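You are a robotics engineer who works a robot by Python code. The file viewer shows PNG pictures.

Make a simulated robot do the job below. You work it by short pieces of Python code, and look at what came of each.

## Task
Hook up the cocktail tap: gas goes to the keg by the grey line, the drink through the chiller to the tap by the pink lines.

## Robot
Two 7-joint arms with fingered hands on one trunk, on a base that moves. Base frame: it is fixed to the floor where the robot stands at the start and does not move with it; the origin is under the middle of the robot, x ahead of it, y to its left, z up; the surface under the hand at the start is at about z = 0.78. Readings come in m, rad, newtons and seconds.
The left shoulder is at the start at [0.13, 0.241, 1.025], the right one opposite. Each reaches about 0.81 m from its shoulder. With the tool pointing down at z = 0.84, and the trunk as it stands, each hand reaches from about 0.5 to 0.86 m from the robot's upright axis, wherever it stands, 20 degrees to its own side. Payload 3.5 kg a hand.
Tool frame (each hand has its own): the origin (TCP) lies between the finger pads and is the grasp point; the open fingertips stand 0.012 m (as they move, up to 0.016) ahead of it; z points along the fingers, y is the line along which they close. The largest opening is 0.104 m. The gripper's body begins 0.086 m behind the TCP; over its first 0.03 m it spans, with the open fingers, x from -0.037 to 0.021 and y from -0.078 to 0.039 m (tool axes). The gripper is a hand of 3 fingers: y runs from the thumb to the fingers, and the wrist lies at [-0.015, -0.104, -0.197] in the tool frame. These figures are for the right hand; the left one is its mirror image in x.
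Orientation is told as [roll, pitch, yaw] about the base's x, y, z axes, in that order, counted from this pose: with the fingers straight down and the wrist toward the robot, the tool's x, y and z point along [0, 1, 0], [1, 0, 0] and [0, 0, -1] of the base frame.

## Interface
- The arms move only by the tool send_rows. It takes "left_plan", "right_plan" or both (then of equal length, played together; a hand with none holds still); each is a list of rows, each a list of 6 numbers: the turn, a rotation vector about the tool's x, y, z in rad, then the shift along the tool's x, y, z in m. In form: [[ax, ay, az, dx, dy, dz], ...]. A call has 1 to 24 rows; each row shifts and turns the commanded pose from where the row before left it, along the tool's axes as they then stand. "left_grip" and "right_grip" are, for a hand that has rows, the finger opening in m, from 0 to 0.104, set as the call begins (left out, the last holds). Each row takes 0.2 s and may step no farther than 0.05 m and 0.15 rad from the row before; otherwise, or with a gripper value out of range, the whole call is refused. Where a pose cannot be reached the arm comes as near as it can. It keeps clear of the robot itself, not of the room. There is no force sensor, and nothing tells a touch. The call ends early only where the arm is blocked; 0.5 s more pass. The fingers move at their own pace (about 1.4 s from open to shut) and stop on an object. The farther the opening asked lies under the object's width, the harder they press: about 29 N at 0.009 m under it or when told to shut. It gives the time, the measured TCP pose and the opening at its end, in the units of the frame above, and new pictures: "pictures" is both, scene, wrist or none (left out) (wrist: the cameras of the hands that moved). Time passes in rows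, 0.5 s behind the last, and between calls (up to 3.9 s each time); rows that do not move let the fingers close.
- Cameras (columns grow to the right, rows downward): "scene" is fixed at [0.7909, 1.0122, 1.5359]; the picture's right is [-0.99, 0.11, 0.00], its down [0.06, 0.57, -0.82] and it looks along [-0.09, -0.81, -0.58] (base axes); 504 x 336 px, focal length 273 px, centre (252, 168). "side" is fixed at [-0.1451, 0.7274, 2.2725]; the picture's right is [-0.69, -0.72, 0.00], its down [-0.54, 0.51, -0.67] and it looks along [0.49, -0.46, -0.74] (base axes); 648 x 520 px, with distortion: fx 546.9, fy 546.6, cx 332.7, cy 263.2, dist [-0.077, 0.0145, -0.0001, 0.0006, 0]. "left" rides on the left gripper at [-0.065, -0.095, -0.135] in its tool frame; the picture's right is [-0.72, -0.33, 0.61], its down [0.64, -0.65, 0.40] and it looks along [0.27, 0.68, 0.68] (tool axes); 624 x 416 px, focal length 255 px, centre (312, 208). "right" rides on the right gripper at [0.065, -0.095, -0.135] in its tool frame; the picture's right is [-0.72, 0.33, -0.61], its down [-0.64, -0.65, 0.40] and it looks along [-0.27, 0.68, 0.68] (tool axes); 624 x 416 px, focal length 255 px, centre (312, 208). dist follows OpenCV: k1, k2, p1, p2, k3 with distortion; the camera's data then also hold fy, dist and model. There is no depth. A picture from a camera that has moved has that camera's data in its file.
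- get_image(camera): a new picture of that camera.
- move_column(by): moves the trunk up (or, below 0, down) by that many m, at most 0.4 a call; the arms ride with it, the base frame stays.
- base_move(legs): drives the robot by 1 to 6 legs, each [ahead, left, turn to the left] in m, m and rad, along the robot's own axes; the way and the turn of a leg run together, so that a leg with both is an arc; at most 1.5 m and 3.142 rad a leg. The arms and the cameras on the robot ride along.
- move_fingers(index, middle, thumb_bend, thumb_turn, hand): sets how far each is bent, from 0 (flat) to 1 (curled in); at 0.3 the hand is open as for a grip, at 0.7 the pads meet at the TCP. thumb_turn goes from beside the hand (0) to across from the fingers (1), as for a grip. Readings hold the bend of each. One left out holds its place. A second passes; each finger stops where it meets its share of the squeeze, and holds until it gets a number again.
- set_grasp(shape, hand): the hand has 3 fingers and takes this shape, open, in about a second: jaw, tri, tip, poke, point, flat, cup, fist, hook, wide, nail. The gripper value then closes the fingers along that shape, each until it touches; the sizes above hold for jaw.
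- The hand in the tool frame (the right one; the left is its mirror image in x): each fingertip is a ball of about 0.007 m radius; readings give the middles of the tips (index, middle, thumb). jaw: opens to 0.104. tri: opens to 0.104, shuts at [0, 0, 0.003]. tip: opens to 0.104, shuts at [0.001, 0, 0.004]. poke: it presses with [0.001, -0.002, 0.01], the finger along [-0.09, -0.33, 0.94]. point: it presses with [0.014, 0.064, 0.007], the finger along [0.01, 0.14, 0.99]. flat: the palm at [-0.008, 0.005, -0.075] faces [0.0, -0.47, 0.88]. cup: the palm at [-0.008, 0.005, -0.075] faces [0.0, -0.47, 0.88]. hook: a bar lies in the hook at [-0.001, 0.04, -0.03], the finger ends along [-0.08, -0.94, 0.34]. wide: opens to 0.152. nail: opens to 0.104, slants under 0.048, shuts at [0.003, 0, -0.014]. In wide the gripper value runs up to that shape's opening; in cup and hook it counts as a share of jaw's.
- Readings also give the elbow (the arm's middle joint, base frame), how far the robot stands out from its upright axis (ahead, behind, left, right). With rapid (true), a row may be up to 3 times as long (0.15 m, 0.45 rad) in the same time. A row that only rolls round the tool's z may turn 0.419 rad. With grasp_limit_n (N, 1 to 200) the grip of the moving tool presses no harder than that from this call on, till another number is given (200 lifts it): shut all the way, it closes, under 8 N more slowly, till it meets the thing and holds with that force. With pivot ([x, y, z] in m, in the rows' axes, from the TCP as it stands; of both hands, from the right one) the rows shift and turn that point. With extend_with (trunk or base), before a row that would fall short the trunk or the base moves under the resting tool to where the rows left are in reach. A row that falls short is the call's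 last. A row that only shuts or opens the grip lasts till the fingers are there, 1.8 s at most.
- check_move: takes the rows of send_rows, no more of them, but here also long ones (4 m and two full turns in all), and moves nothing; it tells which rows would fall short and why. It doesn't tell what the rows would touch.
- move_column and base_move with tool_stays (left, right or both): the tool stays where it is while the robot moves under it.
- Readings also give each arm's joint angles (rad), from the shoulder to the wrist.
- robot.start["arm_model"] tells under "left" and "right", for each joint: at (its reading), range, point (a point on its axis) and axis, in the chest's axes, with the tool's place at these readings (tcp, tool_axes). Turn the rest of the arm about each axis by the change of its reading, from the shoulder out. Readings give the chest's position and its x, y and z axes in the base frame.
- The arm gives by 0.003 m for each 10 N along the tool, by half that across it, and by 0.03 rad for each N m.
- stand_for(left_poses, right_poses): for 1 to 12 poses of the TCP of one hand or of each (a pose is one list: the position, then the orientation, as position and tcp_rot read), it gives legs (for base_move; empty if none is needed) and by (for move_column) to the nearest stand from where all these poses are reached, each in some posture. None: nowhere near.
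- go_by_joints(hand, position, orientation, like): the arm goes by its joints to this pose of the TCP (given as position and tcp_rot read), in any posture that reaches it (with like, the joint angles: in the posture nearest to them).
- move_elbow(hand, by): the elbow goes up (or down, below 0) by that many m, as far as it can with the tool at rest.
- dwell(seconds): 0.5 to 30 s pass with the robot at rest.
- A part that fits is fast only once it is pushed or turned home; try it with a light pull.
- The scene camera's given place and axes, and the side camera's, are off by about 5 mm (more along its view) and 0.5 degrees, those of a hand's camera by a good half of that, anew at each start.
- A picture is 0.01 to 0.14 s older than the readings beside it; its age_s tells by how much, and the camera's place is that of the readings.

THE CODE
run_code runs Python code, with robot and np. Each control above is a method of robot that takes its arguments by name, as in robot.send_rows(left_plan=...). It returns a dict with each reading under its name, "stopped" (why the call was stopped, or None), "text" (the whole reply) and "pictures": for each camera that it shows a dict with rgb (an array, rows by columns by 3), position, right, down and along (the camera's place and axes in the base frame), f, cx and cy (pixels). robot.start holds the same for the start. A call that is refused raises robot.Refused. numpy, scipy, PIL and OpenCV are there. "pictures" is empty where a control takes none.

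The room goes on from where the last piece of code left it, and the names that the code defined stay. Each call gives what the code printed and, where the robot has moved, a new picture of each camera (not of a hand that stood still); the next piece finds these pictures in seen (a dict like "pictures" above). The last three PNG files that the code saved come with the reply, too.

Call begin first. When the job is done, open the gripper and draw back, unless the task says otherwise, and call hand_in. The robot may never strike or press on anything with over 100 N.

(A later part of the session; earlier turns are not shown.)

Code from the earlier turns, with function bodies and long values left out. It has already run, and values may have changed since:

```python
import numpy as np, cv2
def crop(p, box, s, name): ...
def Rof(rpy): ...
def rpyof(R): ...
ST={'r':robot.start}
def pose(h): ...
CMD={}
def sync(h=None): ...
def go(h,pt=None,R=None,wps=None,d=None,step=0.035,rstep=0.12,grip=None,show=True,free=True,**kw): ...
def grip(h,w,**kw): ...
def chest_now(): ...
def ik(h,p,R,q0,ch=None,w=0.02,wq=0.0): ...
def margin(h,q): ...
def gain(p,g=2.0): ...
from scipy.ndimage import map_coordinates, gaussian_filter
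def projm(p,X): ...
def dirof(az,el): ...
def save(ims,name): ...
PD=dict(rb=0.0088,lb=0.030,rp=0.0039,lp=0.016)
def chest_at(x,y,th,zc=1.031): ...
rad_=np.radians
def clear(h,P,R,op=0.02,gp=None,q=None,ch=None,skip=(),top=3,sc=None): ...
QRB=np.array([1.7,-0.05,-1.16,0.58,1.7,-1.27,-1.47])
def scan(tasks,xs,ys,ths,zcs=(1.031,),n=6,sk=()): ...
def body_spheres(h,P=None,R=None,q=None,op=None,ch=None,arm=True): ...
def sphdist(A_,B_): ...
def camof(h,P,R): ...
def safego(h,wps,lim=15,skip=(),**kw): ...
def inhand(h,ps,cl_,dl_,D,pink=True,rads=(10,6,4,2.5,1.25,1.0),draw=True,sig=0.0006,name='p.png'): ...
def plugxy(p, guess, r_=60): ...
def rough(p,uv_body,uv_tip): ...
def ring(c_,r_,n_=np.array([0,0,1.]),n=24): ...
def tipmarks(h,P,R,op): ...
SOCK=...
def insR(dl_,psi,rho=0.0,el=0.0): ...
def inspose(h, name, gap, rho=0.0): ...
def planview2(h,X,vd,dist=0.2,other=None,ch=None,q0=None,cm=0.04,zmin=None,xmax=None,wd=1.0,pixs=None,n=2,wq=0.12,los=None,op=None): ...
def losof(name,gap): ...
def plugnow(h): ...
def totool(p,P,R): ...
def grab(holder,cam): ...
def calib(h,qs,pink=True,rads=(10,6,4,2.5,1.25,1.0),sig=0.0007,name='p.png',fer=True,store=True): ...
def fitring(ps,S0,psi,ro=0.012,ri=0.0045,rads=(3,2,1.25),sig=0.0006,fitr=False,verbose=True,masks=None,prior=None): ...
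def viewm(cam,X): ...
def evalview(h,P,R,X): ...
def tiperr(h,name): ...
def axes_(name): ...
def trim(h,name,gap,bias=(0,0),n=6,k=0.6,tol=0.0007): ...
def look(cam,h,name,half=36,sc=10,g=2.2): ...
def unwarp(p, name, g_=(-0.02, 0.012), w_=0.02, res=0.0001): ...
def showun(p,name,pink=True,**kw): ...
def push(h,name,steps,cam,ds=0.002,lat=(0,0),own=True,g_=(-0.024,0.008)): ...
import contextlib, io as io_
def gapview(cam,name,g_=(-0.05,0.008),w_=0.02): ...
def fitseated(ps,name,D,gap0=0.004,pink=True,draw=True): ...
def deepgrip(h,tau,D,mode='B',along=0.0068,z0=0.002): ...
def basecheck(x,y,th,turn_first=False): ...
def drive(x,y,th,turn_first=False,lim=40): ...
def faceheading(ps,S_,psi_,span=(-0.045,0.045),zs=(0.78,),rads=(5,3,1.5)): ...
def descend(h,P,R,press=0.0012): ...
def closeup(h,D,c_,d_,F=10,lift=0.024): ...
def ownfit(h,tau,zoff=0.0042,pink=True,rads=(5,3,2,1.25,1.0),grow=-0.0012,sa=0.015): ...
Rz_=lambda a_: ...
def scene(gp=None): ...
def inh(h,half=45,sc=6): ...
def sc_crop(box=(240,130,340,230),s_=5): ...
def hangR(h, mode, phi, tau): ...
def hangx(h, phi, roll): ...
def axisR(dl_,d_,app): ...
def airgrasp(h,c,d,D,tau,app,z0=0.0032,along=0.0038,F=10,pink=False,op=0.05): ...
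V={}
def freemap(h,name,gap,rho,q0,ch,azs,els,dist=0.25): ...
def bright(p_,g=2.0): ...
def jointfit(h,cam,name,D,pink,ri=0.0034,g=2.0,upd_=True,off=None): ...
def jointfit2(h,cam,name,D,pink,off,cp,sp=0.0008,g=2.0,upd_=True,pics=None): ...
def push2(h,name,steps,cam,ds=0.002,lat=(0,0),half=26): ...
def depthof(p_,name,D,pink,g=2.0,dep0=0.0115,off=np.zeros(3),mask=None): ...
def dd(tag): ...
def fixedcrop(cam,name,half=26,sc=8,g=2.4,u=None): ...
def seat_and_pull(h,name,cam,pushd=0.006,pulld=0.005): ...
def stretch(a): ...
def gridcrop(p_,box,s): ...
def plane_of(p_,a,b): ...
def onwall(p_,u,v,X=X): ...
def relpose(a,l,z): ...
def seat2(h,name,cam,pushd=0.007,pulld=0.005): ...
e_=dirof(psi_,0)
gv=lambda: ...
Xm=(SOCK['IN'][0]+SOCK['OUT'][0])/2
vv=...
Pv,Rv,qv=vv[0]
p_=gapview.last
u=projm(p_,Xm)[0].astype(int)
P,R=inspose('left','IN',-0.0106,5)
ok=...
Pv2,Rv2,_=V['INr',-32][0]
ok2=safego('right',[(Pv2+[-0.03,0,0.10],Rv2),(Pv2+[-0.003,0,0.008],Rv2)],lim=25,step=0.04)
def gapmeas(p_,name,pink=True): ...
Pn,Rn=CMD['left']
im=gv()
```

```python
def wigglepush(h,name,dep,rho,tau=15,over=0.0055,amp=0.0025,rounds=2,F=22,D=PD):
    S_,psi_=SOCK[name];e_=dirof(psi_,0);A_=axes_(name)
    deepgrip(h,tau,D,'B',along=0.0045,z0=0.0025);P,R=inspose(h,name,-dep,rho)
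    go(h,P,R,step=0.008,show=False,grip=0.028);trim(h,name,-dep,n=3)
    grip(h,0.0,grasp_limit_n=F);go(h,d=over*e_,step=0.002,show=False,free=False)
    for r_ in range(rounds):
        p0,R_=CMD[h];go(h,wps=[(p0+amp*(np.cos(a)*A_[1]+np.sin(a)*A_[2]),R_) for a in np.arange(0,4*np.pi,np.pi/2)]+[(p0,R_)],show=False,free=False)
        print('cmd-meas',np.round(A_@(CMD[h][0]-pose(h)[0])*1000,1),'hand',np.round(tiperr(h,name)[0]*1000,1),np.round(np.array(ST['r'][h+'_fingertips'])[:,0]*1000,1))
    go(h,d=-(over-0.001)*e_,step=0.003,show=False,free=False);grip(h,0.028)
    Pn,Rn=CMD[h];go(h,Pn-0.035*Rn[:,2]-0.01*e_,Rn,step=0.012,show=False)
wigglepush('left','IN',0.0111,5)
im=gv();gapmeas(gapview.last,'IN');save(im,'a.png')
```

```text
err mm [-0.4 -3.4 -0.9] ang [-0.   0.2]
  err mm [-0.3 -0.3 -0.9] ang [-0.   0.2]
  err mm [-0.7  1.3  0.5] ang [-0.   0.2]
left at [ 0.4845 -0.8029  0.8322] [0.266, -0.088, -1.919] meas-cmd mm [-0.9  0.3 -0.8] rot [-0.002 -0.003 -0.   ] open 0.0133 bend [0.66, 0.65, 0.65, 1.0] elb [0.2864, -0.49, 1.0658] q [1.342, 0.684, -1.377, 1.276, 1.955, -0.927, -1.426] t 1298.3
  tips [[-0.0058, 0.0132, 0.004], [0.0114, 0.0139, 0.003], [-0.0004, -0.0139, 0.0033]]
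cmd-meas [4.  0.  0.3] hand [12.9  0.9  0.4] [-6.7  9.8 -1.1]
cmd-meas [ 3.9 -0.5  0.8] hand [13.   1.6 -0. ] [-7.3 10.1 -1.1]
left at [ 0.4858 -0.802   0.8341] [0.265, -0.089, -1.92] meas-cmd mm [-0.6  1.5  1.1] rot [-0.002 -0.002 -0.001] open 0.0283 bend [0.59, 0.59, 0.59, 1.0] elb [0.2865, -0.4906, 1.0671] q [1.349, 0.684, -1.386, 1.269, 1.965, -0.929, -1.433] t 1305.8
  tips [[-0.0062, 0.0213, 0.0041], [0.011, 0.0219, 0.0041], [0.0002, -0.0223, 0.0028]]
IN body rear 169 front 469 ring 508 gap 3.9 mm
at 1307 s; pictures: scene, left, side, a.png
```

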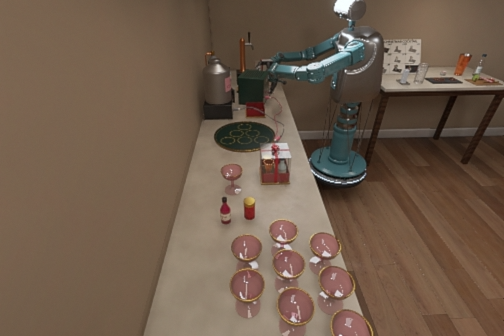

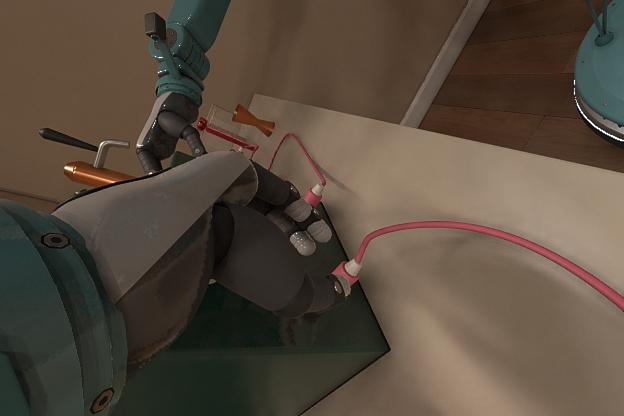

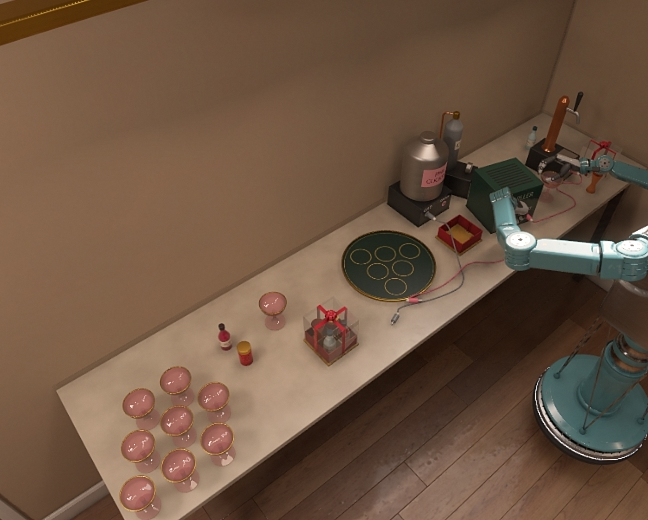

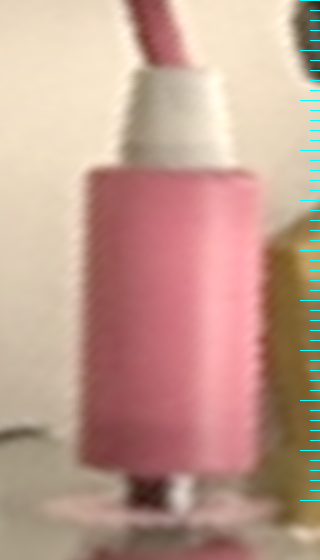

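```python
wigglepush('left','IN',0.012,5,rounds=3)
im=gv();gapmeas(gapview.last,'IN');save(im,'a.png')
```

```text
err mm [-0.9  0.5 -1.9] ang [0.  0.1]
  err mm [-0.2 -0.3  0.4] ang [0.  0.2]
  err mm [ 0.8  2.2 -1.1] ang [0.  0.2]
left at [ 0.4852 -0.8061  0.832 ] [0.266, -0.089, -1.918] meas-cmd mm [ 0.2 -0.4 -1.1] rot [-0.002 -0.003  0.   ] open 0.013 bend [0.66, 0.65, 0.64, 1.0] elb [0.287, -0.495, 1.0673] q [1.36, 0.679, -1.4, 1.267, 1.972, -0.922, -1.431] t 1311.0
  tips [[-0.0053, 0.0121, 0.004], [0.0107, 0.0133, 0.0036], [-0.0001, -0.0172, 0.0034]]
cmd-meas [ 1.7 -0.4  1.1] hand [15.8 -1.  -0.3] [-7.3  9.8 -1.7]
cmd-meas [ 1.3 -0.4  1. ] hand [16.1 -1.  -0.2] [-7.3  9.8 -1.5]
cmd-meas [2.  1.5 1.1] hand [15.4 -2.9 -0.3] [-7.6 11.1 -0.7]
left at [ 0.4867 -0.806   0.8323] [0.261, -0.09, -1.918] meas-cmd mm [ 0.7  0.  -0.8] rot [-0.002  0.002 -0.   ] open 0.0275 bend [0.59, 0.59, 0.59, 1.0] elb [0.2912, -0.4977, 1.0681] q [1.363, 0.67, -1.408, 1.25, 1.983, -0.923, -1.442] t 1319.9
  tips [[-0.0056, 0.021, 0.0039], [0.0107, 0.0211, 0.0045], [0.0, -0.0223, 0.0033]]
IN body rear 172 front 474 ring 535 gap 6.2 mm
at 1321 s; pictures: scene, left, side, a.png
```

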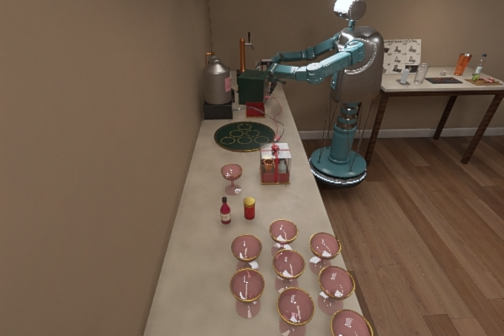

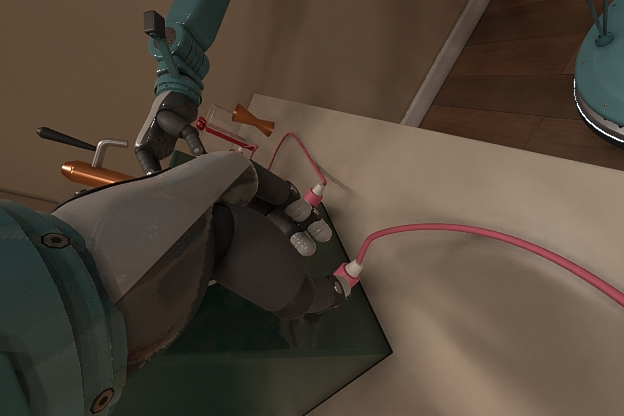

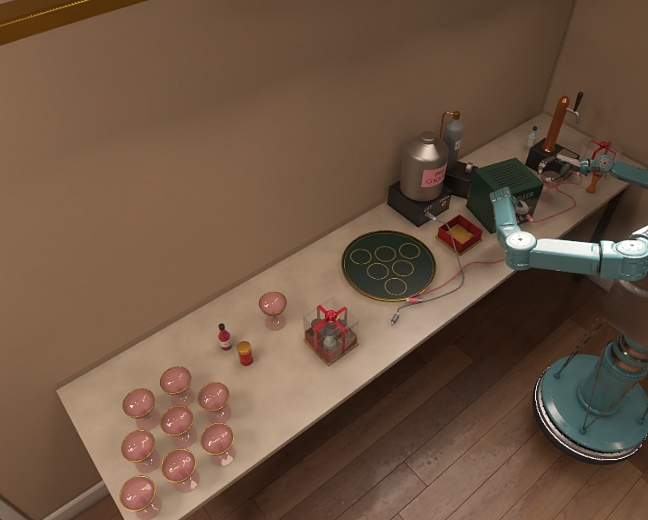

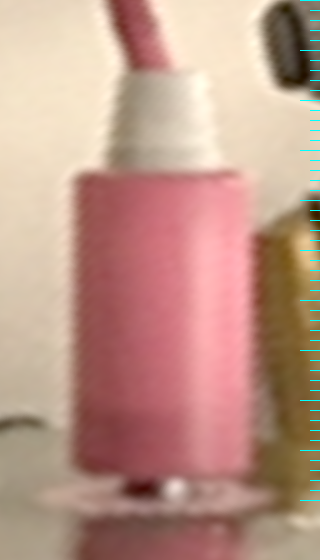

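```python
def wigglepush(h,name,dep,rho,tau=15,over=0.0045,amp=0.002,rounds=2,F=22,D=PD,along=0.0055,cam=None,lift=True,adv=0.001):
    S_,psi_=SOCK[name];e_=dirof(psi_,0);A_=axes_(name);ims=[]
    deepgrip(h,tau,D,'B',along=along,z0=0.0025);P,R=inspose(h,name,-dep,rho)
    go(h,P,R,step=0.008,show=False,grip=0.028);trim(h,name,-dep,n=4)
    grip(h,0.0,grasp_limit_n=F);go(h,d=over*e_,step=0.002,show=False,free=False)
    for r_ in range(rounds):
        p0,R_=CMD[h];p0=p0+(adv*e_ if r_ else 0);go(h,wps=[(p0+amp*(np.cos(a)*A_[1]+np.sin(a)*A_[2]),R_) for a in np.arange(0,4*np.pi,np.pi/2)]+[(p0,R_)],show=False,free=False)
        print('cmd-meas',np.round(A_@(CMD[h][0]-pose(h)[0])*1000,1),'hand',np.round(tiperr(h,name)[0]*1000,1),np.round(np.array(ST['r'][h+'_fingertips'])[:,0]*1000,1))
        if cam: ims.append(gapview(cam,name,g_=(-0.05,0.006),w_=0.016))
    ex=(CMD[h][0]-pose(h)[0])@e_;go(h,d=-max(ex,0)*e_,step=0.003,show=False,free=False)
    if lift:
        grip(h,0.028);Pn,Rn=CMD[h];go(h,Pn-0.035*Rn[:,2]-0.01*e_,Rn,step=0.012,show=False)
        if cam: ims.append(gapview(cam,name,g_=(-0.05,0.006),w_=0.016))
    if cam: save(ims,'a.png')
wigglepush('left','IN',0.0136,5,tau=18,rounds=3,cam='right')
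```

```text
err mm [-0.4  0.4  0.5] ang [ 0.1 -0.3]
  err mm [-0.1  0.8  0.2] ang [ 0.2 -0.3]
left at [ 0.4862 -0.8045  0.8325] [0.31, -0.088, -1.918] meas-cmd mm [0.1 0.3 0.4] rot [-0.     0.003 -0.001] open 0.0126 bend [0.66, 0.65, 0.65, 1.0] elb [0.2867, -0.4841, 1.0619] q [1.335, 0.703, -1.382, 1.318, 1.932, -0.874, -1.424] t 1324.3
  tips [[-0.0069, 0.0123, 0.0043], [0.0107, 0.0147, 0.0037], [0.0, -0.0141, 0.0025]]
cmd-meas [ 2.2  0.4 -0. ] hand [16.  -0.5 -0.4] [-6.8 11.5 -0.4]
cmd-meas [3.1 0.5 0.3] hand [16.1 -0.6 -0.7] [-6.4 11.5  0.5]
cmd-meas [3.3 0.4 1.1] hand [16.9 -0.6 -1.5] [-6.4 11.5  0.5]
left at [ 0.4878 -0.8048  0.8329] [0.308, -0.086, -1.914] meas-cmd mm [-1.2  1.1  0.8] rot [0.002 0.004 0.003] open 0.0281 bend [0.59, 0.59, 0.59, 1.0] elb [0.2851, -0.4864, 1.0674] q [1.342, 0.695, -1.389, 1.302, 1.941, -0.876, -1.431] t 1333.3
  tips [[-0.0063, 0.0211, 0.0044], [0.0108, 0.0201, 0.0037], [0.0004, -0.0221, 0.0031]]
at 1335 s; pictures: scene, side, a.png
```

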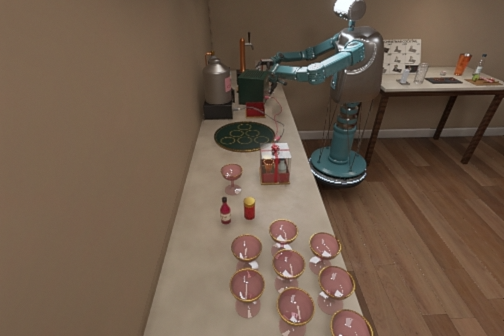

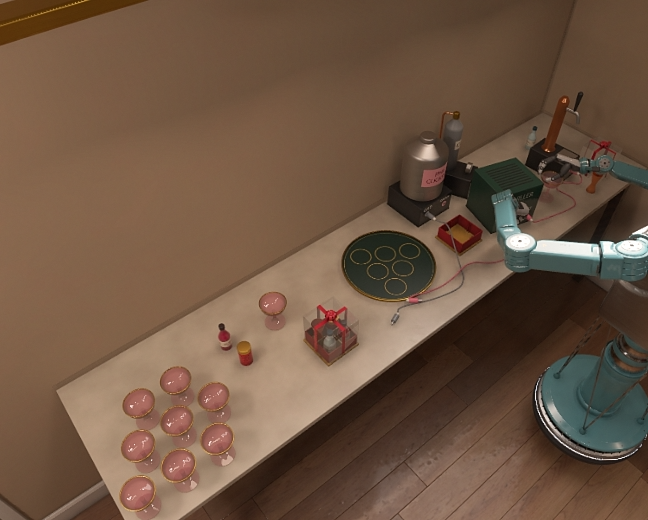

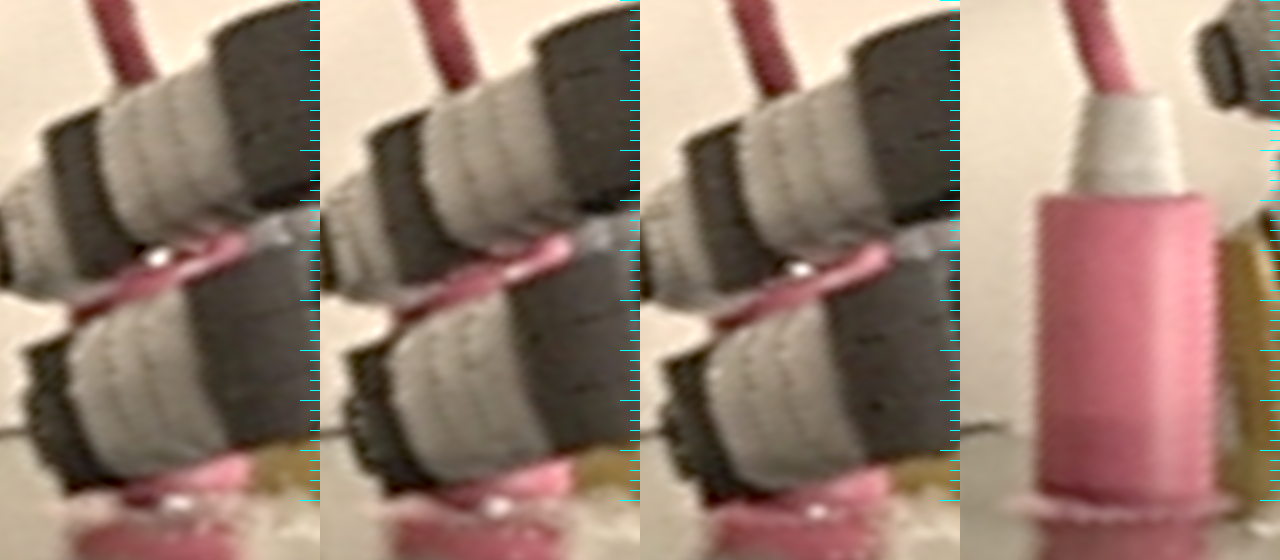

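```python
def pulltest(h,name,cam=None,pull=0.004,amp=0.0012):
    S_,psi_=SOCK[name];e_=dirof(psi_,0);A_=axes_(name)
    go(h,d=-pull*e_,step=0.002,show=False,free=False);p0,R_=CMD[h]
    go(h,wps=[(p0+amp*(np.cos(a)*A_[1]+np.sin(a)*A_[2]),R_) for a in np.arange(0,2*np.pi,np.pi/2)]+[(p0,R_)],show=False,free=False)
    print('pull: cmd-meas',np.round(A_@(CMD[h][0]-pose(h)[0])*1000,1),'hand',np.round(tiperr(h,name)[0]*1000,1))
    ex=(CMD[h][0]-pose(h)[0])@e_;go(h,d=-ex*e_,step=0.003,show=False,free=False);grip(h,0.028);Pn,Rn=CMD[h];go(h,Pn-0.035*Rn[:,2]-0.01*e_,Rn,step=0.012,show=False)
wigglepush('left','IN',0.0155,5,tau=18,rounds=2,lift=False)
i1=gv();pulltest('left','IN');save([i1,gv()],'a.png')
```

```text
err mm [-0.2 -0.9 -0.9] ang [0.2 0.2]
  err mm [-0.3 -1.3 -0.4] ang [0.2 0.2]
  err mm [0.3 0.5 0.5] ang [0.2 0.2]
left at [ 0.4886 -0.8059  0.8318] [0.317, -0.086, -1.915] meas-cmd mm [ 0.2 -1.5 -0.8] rot [ 0.    -0.002  0.002] open 0.014 bend [0.66, 0.66, 0.64, 1.0] elb [0.2853, -0.4855, 1.0663] q [1.349, 0.7, -1.4, 1.314, 1.941, -0.864, -1.429] t 1338.0
  tips [[-0.0059, 0.012, 0.0043], [0.0107, 0.0132, 0.0033], [-0.0001, -0.0151, 0.0026]]
cmd-meas [ 3.7  0.4 -0.3] hand [16.6  0.5  0.7] [-7.3 10.7 -1.3]
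cmd-meas [ 4.2  0.6 -0.5] hand [17.1  0.3  0.9] [-7.3 10.7 -1.3]
pull: cmd-meas [-2.2  1.   1.3] hand [15.3  0.1 -0.7]
left at [ 0.4872 -0.8039  0.832 ] [0.316, -0.086, -1.917] meas-cmd mm [-0.7  0.4 -0.6] rot [ 0.    -0.001  0.   ] open 0.0283 bend [0.59, 0.59, 0.59, 1.0] elb [0.2843, -0.4851, 1.0669] q [1.349, 0.707, -1.405, 1.316, 1.948, -0.86, -1.435] t 1347.5
  tips [[-0.0062, 0.0218, 0.0044], [0.0116, 0.0213, 0.0039], [0.0007, -0.0219, 0.0033]]
at 1349 s; pictures: scene, left, side, a.png
```

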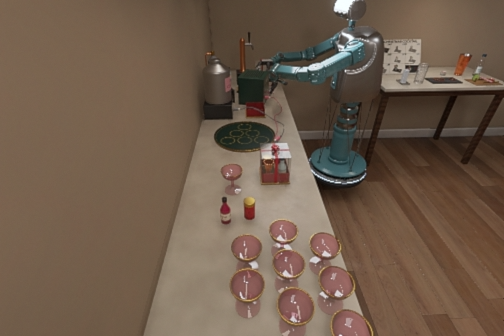

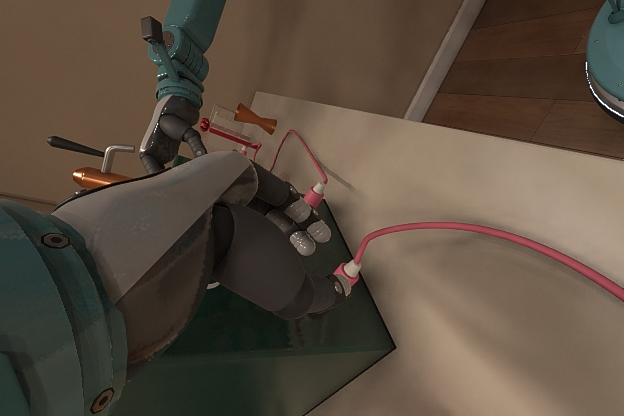

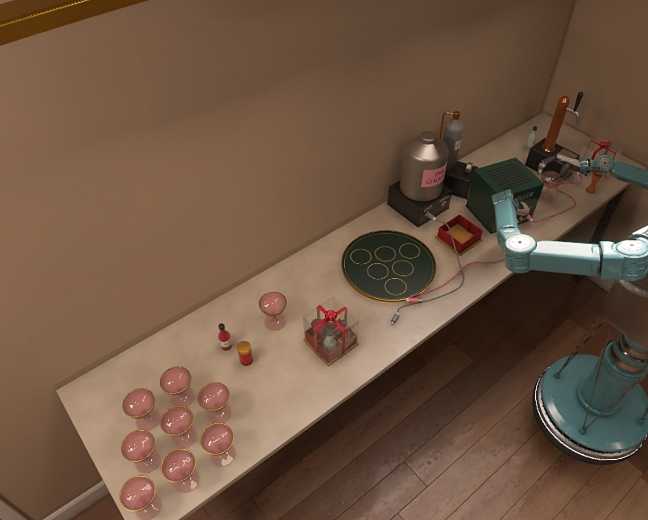

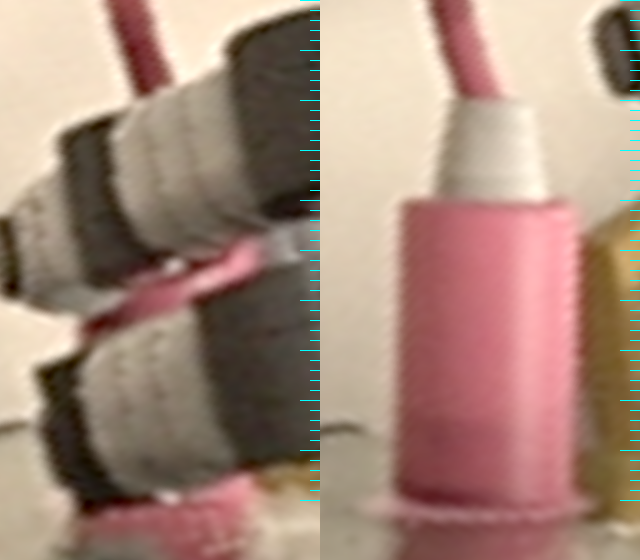

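```python
S_,psi_=SOCK['OUT'];SOCK['OUT']=(np.array([0.4737,-0.9113,0.8293]),rad_(-19.9));S_,psi_=SOCK['OUT']
deepgrip('left',18,PD,'B',along=0.0055,z0=0.0025);P,R=inspose('left','OUT',-0.012,5)
ql,e2,_=ik('left',P,R,np.array(ST['r']['left_joint angles']),chest_now(),w=0.02);print(np.round(ql,2),e2,margin('left',ql).min(),clear('left',P,R,0.028,q=ql))
O_=body_spheres('left',P,R,ql,0.028)
vo=planview2('right',S_-0.003*dirof(psi_,0),dirof(psi_+rad_(83),rad_(-42)),dist=0.29,other=O_,cm=0.045,wd=2,zmin=0.94,pixs=[(120,300),(150,150),(170,220)],los=losof('OUT',0.004)[:2],n=3)
```

```text
[ 1.15  0.45 -1.08  1.36  1.48 -0.98 -1.13] 2.1961423267606584e-05 0.8561543174383369 [(7.1, 'chiller', 'middle'), (39.5, 'table', 'thumb'), (127.0, 'glass1', 'middle')]
view right P [ 0.509 -1.048  0.942] rpy [ 0.52 -0.47  0.3 ] q [ 1.2   0.48 -0.94  1.12  1.85 -0.69 -0.44] pix [118. 301.] dist 0.297 az/el [ 62. -43.] cost 0.02 occ [0 0] [(43.7, 'glass1', 'thumb'), (44.6, 'chiller', 'index')] other 121
view right P [ 0.51  -1.065  0.94 ] rpy [-0.17 -0.27  0.89] q [ 1.4   0.46 -1.11  1.14  1.58 -0.86 -0.73] pix [147. 149.] dist 0.300 az/el [ 62. -42.] cost 0.02 occ [0 0] [(41.9, 'glass1', 'thumb'), (44.8, 'chiller', 'index')] other 133
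view right P [ 0.491 -1.05   0.94 ] rpy [ 0.18 -0.36  0.72] q [ 1.35  0.47 -1.05  1.08  1.83 -0.91 -0.68] pix [165. 221.] dist 0.312 az/el [ 61. -42.] cost 0.06 occ [0 0] [(41.5, 'glass1', 'thumb'), (44.6, 'chiller', 'index')] other 115
at 1349 s; pictures: none, as the robot has not moved
```

```python
Pv,Rv,_=vo[0]
ok=safego('right',[(Pv+[0,0,0.005],Rv)],lim=25,step=0.02)
Pn,Rn=CMD['left'];P,R=inspose('left','OUT',-0.012,5)
ok=ok and safego('left',[(Pn+[-0.01,0,0.02],R),(P-0.055*R[:,2]+[-0.005,0,0],R),(P-0.035*R[:,2],R)],lim=10,step=0.02)
if ok:
    i0=gapview('right','OUT',g_=(-0.05,0.006),w_=0.016);save(i0,'b.png')
    wigglepush('left','OUT',0.012,5,tau=18,rounds=4,cam='right',along=0.0052)
```

```text
seg 0 ikerr 0.0001 margin 0.89 q [ 1.21  0.48 -0.94  1.13  1.85 -0.69 -0.42] [(42.1, 'chiller', 'index'), (48.4, 'glass1', 'thumb')] other 190
right at [ 0.51   -1.0474  0.9477] [0.523, -0.479, 0.296] meas-cmd mm [0.5 0.6 0.6] rot [ 0.001 -0.007 -0.005] open 0.028 bend [0.6, 0.6, 0.59, 1.0] elb [0.1051, -1.2384, 1.0281] q [1.21, 0.482, -0.93, 1.129, 1.84, -0.688, -0.422] t 1350.0
 seg 0 ikerr 0.0000 margin 0.96 q [ 1.42  0.83 -1.4   1.56  1.9  -0.89 -1.25] [(31.0, 'chiller', 'middle'), (84.3, 'table', 'thumb'), (93.9, 'redbox', 'thumb')] other 203
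 seg 1 ikerr 0.0000 margin 0.94 q [ 1.46  0.61 -1.47  1.56  1.71 -0.79 -0.97] [(28.8, 'chiller', 'middle'), (91.6, 'table', 'thumb')] other 125
 seg 2 ikerr 0.0000 margin 0.97 q [ 1.43  0.57 -1.46  1.48  1.72 -0.78 -1.04] [(17.9, 'chiller', 'middle'), (72.6, 'table', 'thumb')] other 120
left at [ 0.4391 -0.8946  0.8649] [0.316, -0.087, -1.916] meas-cmd mm [-1.7  1.5  0.1] rot [-0.    -0.002  0.002] open 0.0289 bend [0.59, 0.59, 0.58, 1.0] elb [0.3013, -0.5247, 1.0826] q [1.449, 0.581, -1.492, 1.489, 1.737, -0.763, -1.031] t 1352.4
  err mm [ 0.7  0.1 -0.3] ang [0.1 0.2]
  err mm [ 0.6 -1.6 -0.5] ang [0.1 0.1]
  err mm [ 0.1 -0.1 -0. ] ang [0.1 0.1]
  err mm [0.1 0.  0.1] ang [0.1 0.1]
left at [ 0.4497 -0.9024  0.8312] [0.314, -0.085, -1.917] meas-cmd mm [-0.3 -0.9 -0.8] rot [0.002 0.    0.   ] open 0.0124 bend [0.67, 0.66, 0.64, 1.0] elb [0.3006, -0.5388, 1.0654] q [1.388, 0.518, -1.491, 1.363, 1.765, -0.737, -1.141] t 1356.6
  tips [[-0.0057, 0.0119, 0.0046], [0.0118, 0.0129, 0.0035], [0.0002, -0.0131, 0.0022]]
cmd-meas [3.3 1.  1.9] hand [12.5 -0.1 -1.7] [-5.7 12.2 -0.4]
cmd-meas [4.9 3.1 1. ] hand [11.9 -2.3 -0.9] [-5.7 12.2 -0.4]
cmd-meas [ 3.5 -0.1  0.1] hand [14.4  0.9  0. ] [-5.7 12.2  0. ]
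cmd-meas [5.2 0.8 3. ] hand [13.6  0.1 -2.9] [-5.7 11.4  0. ]
left at [ 0.4518 -0.9032  0.8301] [0.315, -0.086, -1.917] meas-cmd mm [-0.4 -0.9 -1.9] rot [ 0.001 -0.     0.   ] open 0.0275 bend [0.59, 0.59, 0.59, 1.0] elb [0.2995, -0.5379, 1.0626] q [1.388, 0.513, -1.484, 1.353, 1.77, -0.747, -1.15] t 1367.6
  tips [[-0.0066, 0.021, 0.0043], [0.0108, 0.0209, 0.004], [0.0003, -0.0221, 0.0033]]
at 1369 s; pictures: scene, right, left, side, b.png, a.png
```

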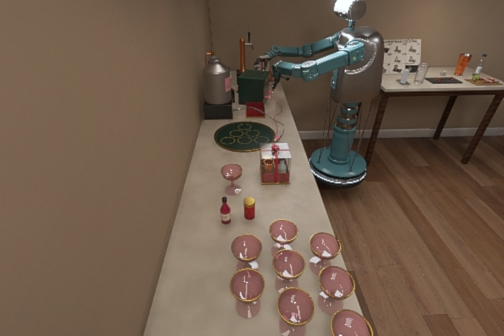

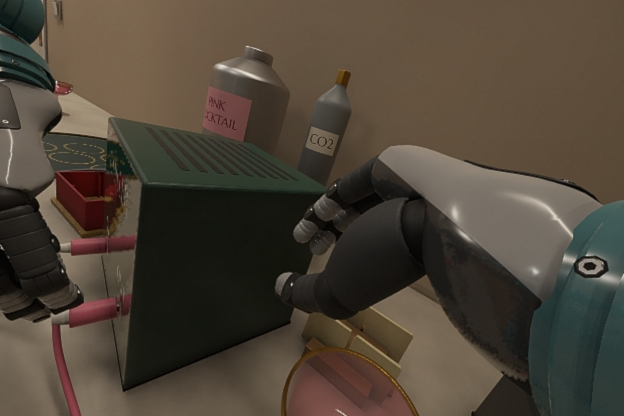

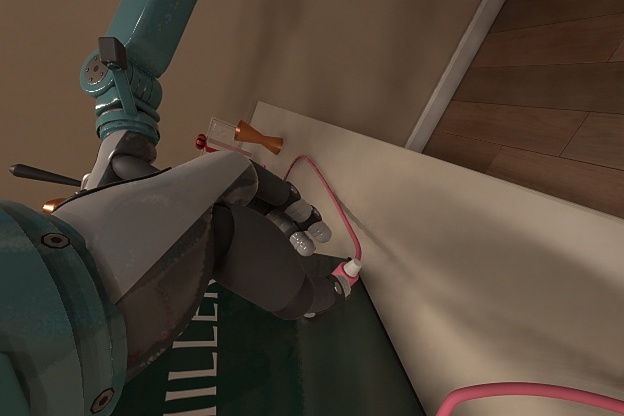

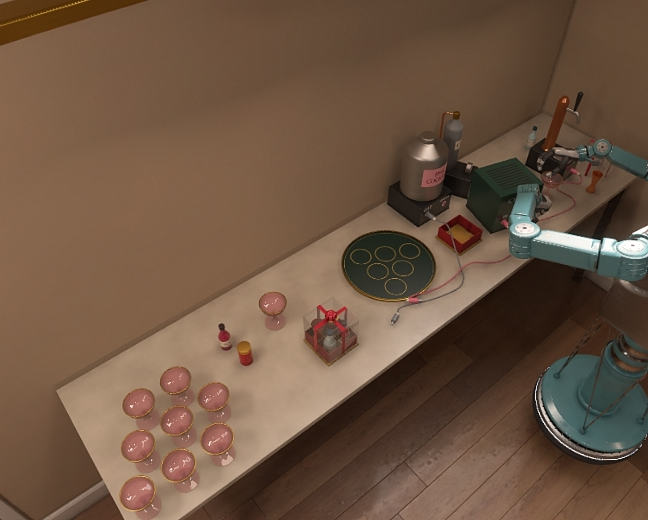

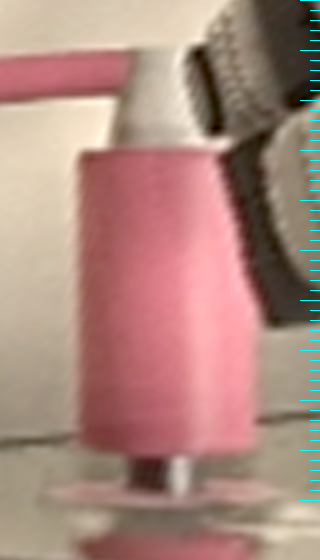

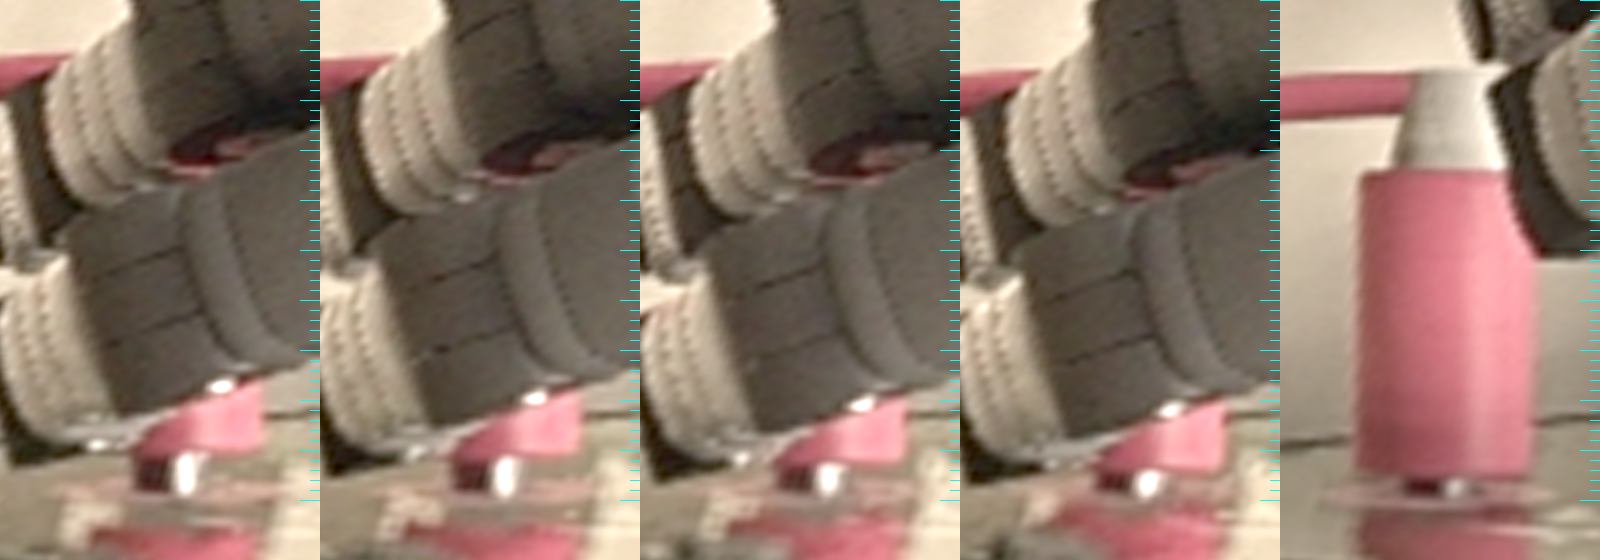

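```python
wigglepush('left','OUT',0.014,5,tau=18,rounds=5,cam='right',along=0.0052,over=0.005,adv=0.0007)
```

```text
err mm [ 0.5 -1.  -0.3] ang [-0.1 -0.1]
  err mm [-0.5  1.1 -0.6] ang [-0.   0.1]
left at [ 0.4523 -0.9023  0.8313] [0.316, -0.085, -1.919] meas-cmd mm [ 0.2  0.6 -0.5] rot [ 0.001 -0.003 -0.   ] open 0.0124 bend [0.67, 0.65, 0.64, 1.0] elb [0.3019, -0.5419, 1.0617] q [1.386, 0.511, -1.482, 1.346, 1.773, -0.747, -1.155] t 1372.0
  tips [[-0.0079, 0.0106, 0.005], [0.0112, 0.013, 0.0043], [-0.0009, -0.0144, 0.0009]]
cmd-meas [2.7 0.4 1.9] hand [16.2 -0.1 -2. ] [-7.9 11.2 -1.5]
cmd-meas [4.3 1.5 2.3] hand [15.3 -1.4 -2.5] [-4.  11.4 -1.5]
cmd-meas [4.9 1.1 2.5] hand [15.4 -1.1 -2.8] [-4.  11.4  0.1]
cmd-meas [4.1 1.5 1.5] hand [16.8 -1.6 -1.7] [-4.  11.4  0.7]
cmd-meas [4.6 1.4 1.8] hand [17.1 -1.4 -2. ] [-4.   9.3  0.7]
left at [ 0.454  -0.9051  0.8295] [0.31, -0.091, -1.921] meas-cmd mm [-1.2 -1.1 -2.3] rot [-0.003  0.005 -0.003] open 0.0276 bend [0.59, 0.59, 0.59, 1.0] elb [0.299, -0.5429, 1.0651] q [1.395, 0.506, -1.496, 1.328, 1.806, -0.744, -1.182] t 1385.2
  tips [[-0.0063, 0.0203, 0.0031], [0.011, 0.0208, 0.0037], [0.0001, -0.0225, 0.003]]
at 1386 s; pictures: scene, side, a.png
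```

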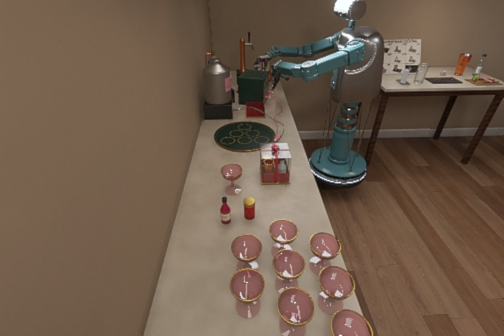

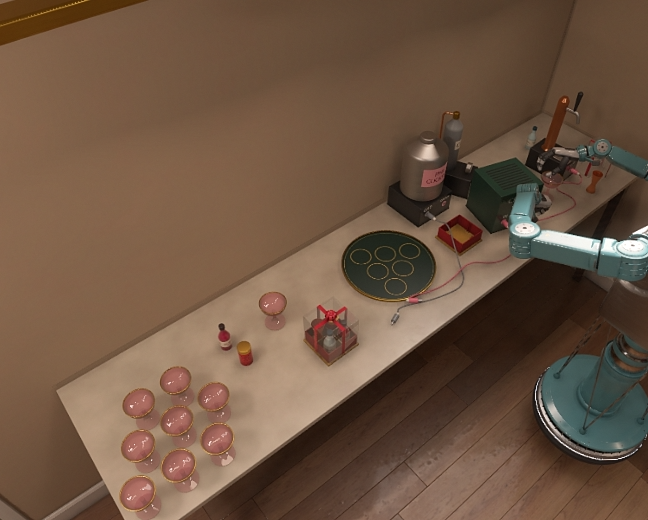

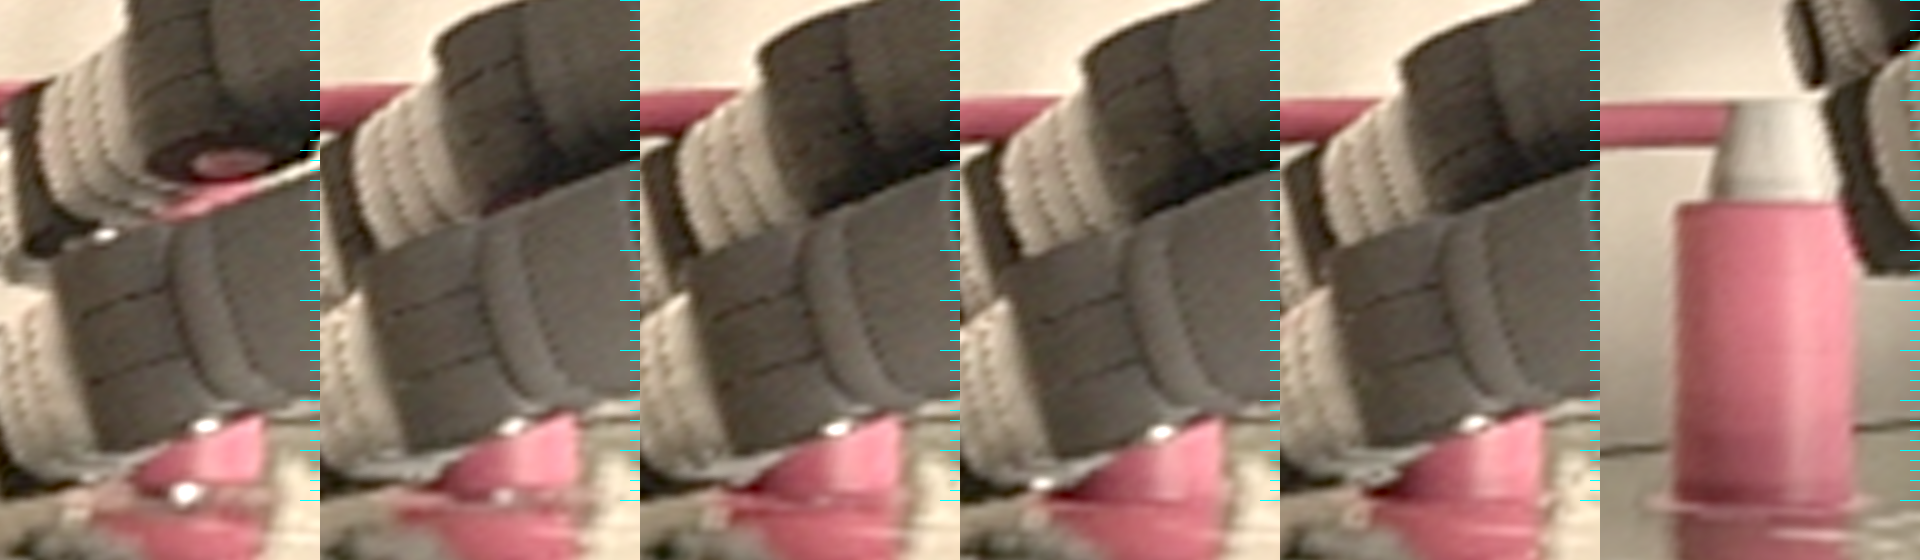

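```python
import inspect
print(SOCK)
sync()
p,R=CMD['right']
ok=safego('right',[(p+[-0.03,0,0.10],R)],lim=8)
p,R=CMD['left']
ok=safego('left',[(p+[-0.02,0.02,0.10],R)],lim=8)
```

```text
{'kGAS': (array([ 0.7408, -0.6301,  0.8303]), np.float64(-0.07504915783575616)), 'DRINK': (array([ 0.7338, -0.7258,  0.8299]), np.float64(-0.07504915783575616)), 'IN': (array([ 0.5082, -0.8129,  0.8298]), np.float64(-0.34732052114687156)), 'OUT': (array([ 0.4737, -0.9113,  0.8293]), np.float64(-0.34732052114687156)), 'TAP': (array([ 0.4961, -1.3037,  0.8298]), np.float64(-0.017453292519943295)), 'GAS': (array([ 0.7333, -0.9186,  0.83  ]), np.float64(0.3597175342637414))}
 seg 0 ikerr 0.0001 margin 0.91 q [ 1.36  0.63 -0.97  1.39  1.74 -0.74 -0.07] [(49.1, 'chiller', 'index'), (65.9, 'glass1', 'thumb'), (142.9, 'tower', 'flange')] other 131
right at [ 0.4813 -1.0492  1.0506] [0.528, -0.476, 0.295] meas-cmd mm [1.2 1.3 1.5] rot [-0.001  0.002 -0.   ] open 0.028 bend [0.6, 0.6, 0.59, 1.0] elb [0.0928, -1.2753, 1.0803] q [1.372, 0.644, -1.0, 1.405, 1.751, -0.714, -0.056] t 1387.3
 seg 0 ikerr 0.0000 margin 0.80 q [ 1.62  0.71 -1.44  1.71  1.78 -0.89 -0.85] [(29.5, 'chiller', 'middle'), (90.6, 'table', 'thumb')] other 141
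left at [ 0.4176 -0.8727  0.9665] [0.312, -0.091, -1.921] meas-cmd mm [3.6 1.1 0.3] rot [0. 0. 0.] open 0.0275 bend [0.59, 0.59, 0.59, 1.0] elb [0.3007, -0.4888, 1.1327] q [1.63, 0.709, -1.447, 1.707, 1.787, -0.888, -0.86] t 1388.3
at 1388 s; pictures: scene, right, left, side
```

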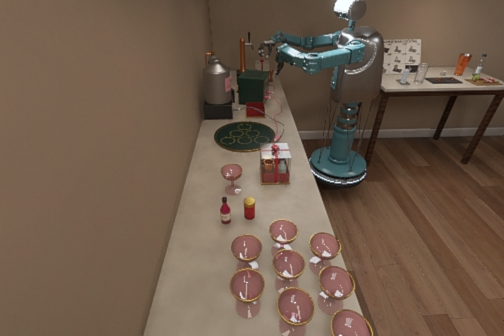

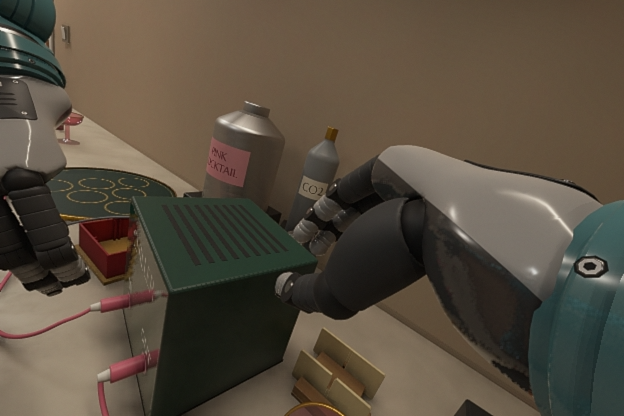

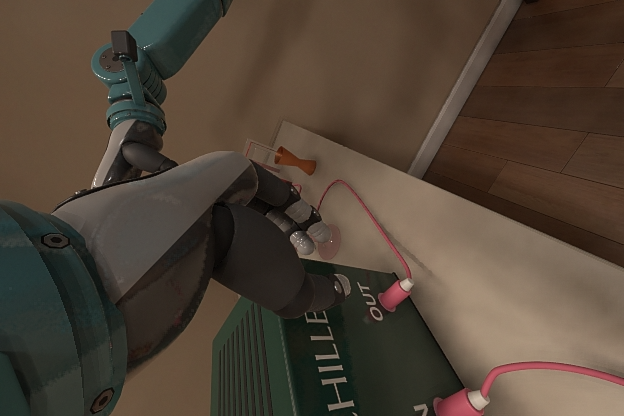

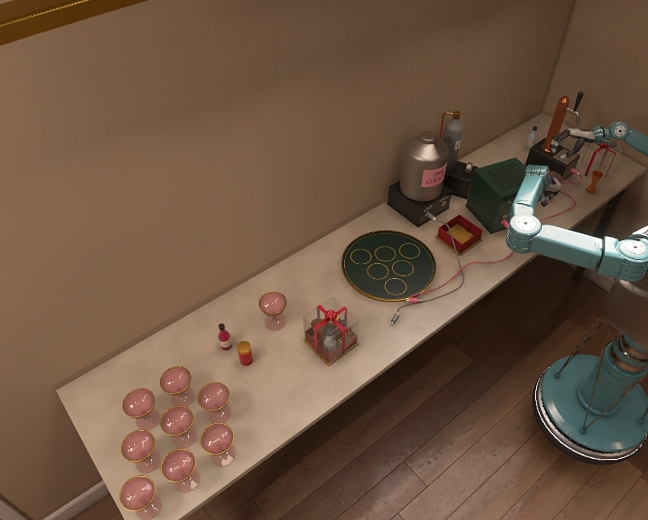

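```python
print(scene().keys())
for h in('left','right'):
  for tau in(12,16):
    for rho in(-45,-30,-15,0,15,30,45):
        deepgrip(h,tau,PD,'B',along=0.0052,z0=0.0025);P,R=inspose(h,'TAP',-0.016,rho)
        print(h,tau,rho,np.round(P,3),np.round(rpyof(R),2),clear(h,P,R,0.028,top=3))
```

```text
dict_keys(['table', 'wall', 'sidewall', 'chiller', 'kegstand', 'keg', 'gasstand', 'bottle', 'gauge', 'redbox', 'rack', 'glass1', 'tapstand', 'tower', 'jigger', 'lid', 'tray', 'gift', 'glass2', 'jar', 'smallbottle', 'glasses'])
left 12 -45 [ 0.475 -1.305  0.832] [ 0.21  0.79 -1.59] [(-10.6, 'lid', 'palm'), (3.9, 'tapstand', 'middle'), (26.0, 'table', 'index')]
left 12 -30 [ 0.475 -1.305  0.832] [ 0.21  0.52 -1.59] [(3.8, 'tapstand', 'middle'), (4.3, 'lid', 'palm'), (28.0, 'tower', 'wrist')]
left 12 -15 [ 0.475 -1.304  0.832] [ 0.21  0.26 -1.59] [(3.7, 'tapstand', 'middle'), (22.8, 'lid', 'middle'), (34.7, 'table', 'index')]
left 12 0 [ 0.475 -1.303  0.832] [ 0.21  0.   -1.59] [(3.7, 'tapstand', 'middle'), (32.6, 'lid', 'middle'), (40.1, 'table', 'index')]
left 12 15 [ 0.475 -1.303  0.832] [ 0.21 -0.26 -1.59] [(3.7, 'tapstand', 'middle'), (36.4, 'table', 'thumb'), (42.3, 'jigger', 'index')]
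left 12 30 [ 0.475 -1.302  0.832] [ 0.21 -0.52 -1.59] [(3.8, 'tapstand', 'middle'), (10.8, 'glass1', 'flange'), (31.4, 'table', 'thumb')]
left 12 45 [ 0.475 -1.302  0.832] [ 0.21 -0.79 -1.59] [(-33.9, 'glass1', 'wrist'), (3.9, 'tapstand', 'middle'), (27.1, 'table', 'thumb')]
left 16 -45 [ 0.475 -1.305  0.831] [ 0.28  0.79 -1.59] [(-10.5, 'lid', 'palm'), (3.9, 'tapstand', 'middle'), (25.8, 'table', 'index')]
left 16 -30 [ 0.475 -1.305  0.832] [ 0.28  0.52 -1.59] [(3.9, 'tapstand', 'middle'), (4.3, 'lid', 'palm'), (29.6, 'table', 'index')]
left 16 -15 [ 0.475 -1.304  0.832] [ 0.28  0.26 -1.59] [(3.8, 'tapstand', 'middle'), (22.6, 'lid', 'middle'), (34.4, 'table', 'index')]
left 16 0 [ 0.475 -1.303  0.832] [ 0.28  0.   -1.59] [(3.8, 'tapstand', 'middle'), (32.5, 'lid', 'middle'), (39.1, 'jigger', 'index')]
left 16 15 [ 0.475 -1.303  0.832] [ 0.28 -0.26 -1.59] [(3.8, 'tapstand', 'middle'), (36.4, 'table', 'thumb'), (38.3, 'jigger', 'index')]
left 16 30 [ 0.475 -1.302  0.832] [ 0.28 -0.52 -1.59] [(3.9, 'tapstand', 'middle'), (12.4, 'glass1', 'flange'), (31.4, 'table', 'thumb')]
left 16 45 [ 0.475 -1.302  0.831] [ 0.28 -0.79 -1.59] [(-31.5, 'glass1', 'wrist'), (4.0, 'tapstand', 'middle'), (27.1, 'table', 'thumb')]
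right 12 -45 [ 0.475 -1.305  0.832] [-0.21 -0.79  1.55] [(-69.0, 'lid', 'flange'), (4.5, 'tapstand', 'middle'), (27.1, 'table', 'thumb')]
right 12 -30 [ 0.475 -1.305  0.832] [-0.21 -0.52  1.55] [(-36.4, 'lid', 'flange'), (4.6, 'tapstand', 'middle'), (31.4, 'table', 'thumb')]
right 12 -15 [ 0.475 -1.304  0.832] [-0.21 -0.26  1.55] [(-10.7, 'lid', 'heel'), (4.7, 'tapstand', 'middle'), (36.4, 'table', 'thumb')]
right 12 0 [ 0.475 -1.303  0.832] [-0.21  0.    1.55] [(4.7, 'tapstand', 'middle'), (18.7, 'lid', 'camera'), (40.1, 'table', 'index')]
right 12 15 [ 0.475 -1.303  0.832] [-0.21  0.26  1.55] [(4.7, 'tapstand', 'middle'), (34.7, 'table', 'index'), (35.0, 'tower', 'wrist')]
right 12 30 [ 0.475 -1.302  0.832] [-0.21  0.52  1.55] [(4.6, 'tapstand', 'middle'), (27.7, 'tower', 'wrist'), (29.9, 'table', 'index')]
right 12 45 [ 0.475 -1.302  0.832] [-0.21  0.79  1.55] [(4.6, 'tapstand', 'middle'), (26.0, 'table', 'index'), (43.2, 'glass1', 'palm')]
right 16 -45 [ 0.475 -1.305  0.831] [-0.28 -0.79  1.55] [(-71.2, 'lid', 'flange'), (4.6, 'tapstand', 'middle'), (27.1, 'table', 'thumb')]
right 16 -30 [ 0.475 -1.305  0.832] [-0.28 -0.52  1.55] [(-37.4, 'lid', 'flange'), (4.7, 'tapstand', 'middle'), (31.4, 'table', 'thumb')]
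right 16 -15 [ 0.475 -1.304  0.832] [-0.28 -0.26  1.55] [(-11.3, 'lid', 'heel'), (4.7, 'tapstand', 'middle'), (36.4, 'table', 'thumb')]
right 16 0 [ 0.475 -1.303  0.832] [-0.28  0.    1.55] [(4.8, 'tapstand', 'middle'), (13.6, 'lid', 'camera'), (39.7, 'table', 'index')]
right 16 15 [ 0.475 -1.303  0.832] [-0.28  0.26  1.55] [(4.8, 'tapstand', 'middle'), (34.4, 'table', 'index'), (37.2, 'lid', 'camera')]
right 16 30 [ 0.475 -1.302  0.832] [-0.28  0.52  1.55] [(4.7, 'tapstand', 'middle'), (29.6, 'table', 'index'), (41.5, 'tower', 'wrist')]
right 16 45 [ 0.475 -1.302  0.831] [-0.28  0.79  1.55] [(4.7, 'tapstand', 'middle'), (25.8, 'table', 'index'), (44.8, 'glass1', 'palm')]
at 1388 s; pictures: none, as the robot has not moved
```

```python
deepgrip('right',16,PD,'B',along=0.0052,z0=0.0025)
for rho in(25,40):
    P,R=inspose('right','TAP',-0.016,rho)
    print('rho',rho)
    out=scan([('right',P,R,QRB)],(-0.2,-0.12,-0.05),(-1.1,-1.0,-0.9),(-0.25,-0.1,0.05),zcs=(1.16,),n=5)
    for o in out[:5]:
        ch=chest_at(*o[1]);print(clear('right',P,R,0.028,q=np.array(o[2][0]),ch=ch,top=4))
```

```text
rho 25
(0.85, (-0.05, -0.9, 0.05, 1.16), [[1.14, 1.2, -1.14, 1.6, 1.48, -1.15, -1.31]])
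(0.81, (-0.12, -1.1, 0.05, 1.16), [[1.39, 0.67, -1.36, 1.43, 1.3, -1.2, -0.92]])
(0.81, (-0.12, -1.0, 0.05, 1.16), [[1.34, 0.86, -1.28, 1.39, 1.39, -1.19, -1.16]])
(0.81, (-0.05, -1.0, -0.1, 1.16), [[1.36, 0.8, -1.35, 1.59, 1.34, -1.2, -1.04]])
(0.81, (-0.05, -0.9, -0.1, 1.16), [[1.31, 0.94, -1.26, 1.45, 1.46, -1.2, -1.35]])
[(4.7, 'tapstand', 'middle'), (31.1, 'table', 'index'), (43.5, 'jigger', 'thumb'), (48.0, 'tower', 'wrist')]
[(4.7, 'tapstand', 'middle'), (31.1, 'table', 'index'), (43.5, 'jigger', 'thumb'), (43.5, 'tower', 'wrist')]
[(4.7, 'tapstand', 'middle'), (31.1, 'table', 'index'), (43.5, 'jigger', 'thumb'), (45.0, 'tower', 'wrist')]
[(4.7, 'tapstand', 'middle'), (31.1, 'table', 'index'), (43.5, 'jigger', 'thumb'), (44.4, 'tower', 'wrist')]
[(4.7, 'tapstand', 'middle'), (31.1, 'table', 'index'), (43.5, 'jigger', 'thumb'), (48.7, 'tower', 'wrist')]
rho 40
(0.75, (-0.12, -0.9, 0.05, 1.16), [[1.38, 0.92, -1.36, 1.33, 1.25, -1.26, -1.25]])
(0.75, (-0.05, -0.9, 0.05, 1.16), [[1.29, 1.13, -1.34, 1.7, 1.2, -1.26, -1.08]])
(0.74, (-0.12, -0.9, -0.1, 1.16), [[1.44, 0.63, -1.39, 1.1, 1.24, -1.27, -1.35]])
(0.73, (-0.2, -1.0, 0.05, 1.16), [[1.46, 0.46, -1.34, 0.81, 1.2, -1.27, -1.33]])
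(0.73, (-0.05, -0.9, -0.25, 1.16), [[1.46, 0.6, -1.47, 1.33, 1.22, -1.28, -1.22]])
[(4.7, 'tapstand', 'middle'), (26.9, 'table', 'index'), (45.5, 'jigger', 'thumb'), (48.6, 'tower', 'wrist')]
[(4.7, 'tapstand', 'middle'), (26.9, 'table', 'index'), (45.5, 'jigger', 'thumb'), (47.9, 'tower', 'wrist')]
[(4.7, 'tapstand', 'middle'), (26.9, 'table', 'index'), (45.5, 'jigger', 'thumb'), (49.1, 'glass1', 'palm')]
[(4.7, 'tapstand', 'middle'), (26.9, 'table', 'index'), (45.5, 'jigger', 'thumb'), (49.1, 'glass1', 'palm')]
[(4.7, 'tapstand', 'middle'), (26.9, 'table', 'index'), (45.5, 'jigger', 'thumb'), (48.3, 'tower', 'wrist')]
at 1388 s; pictures: none, as the robot has not moved
```

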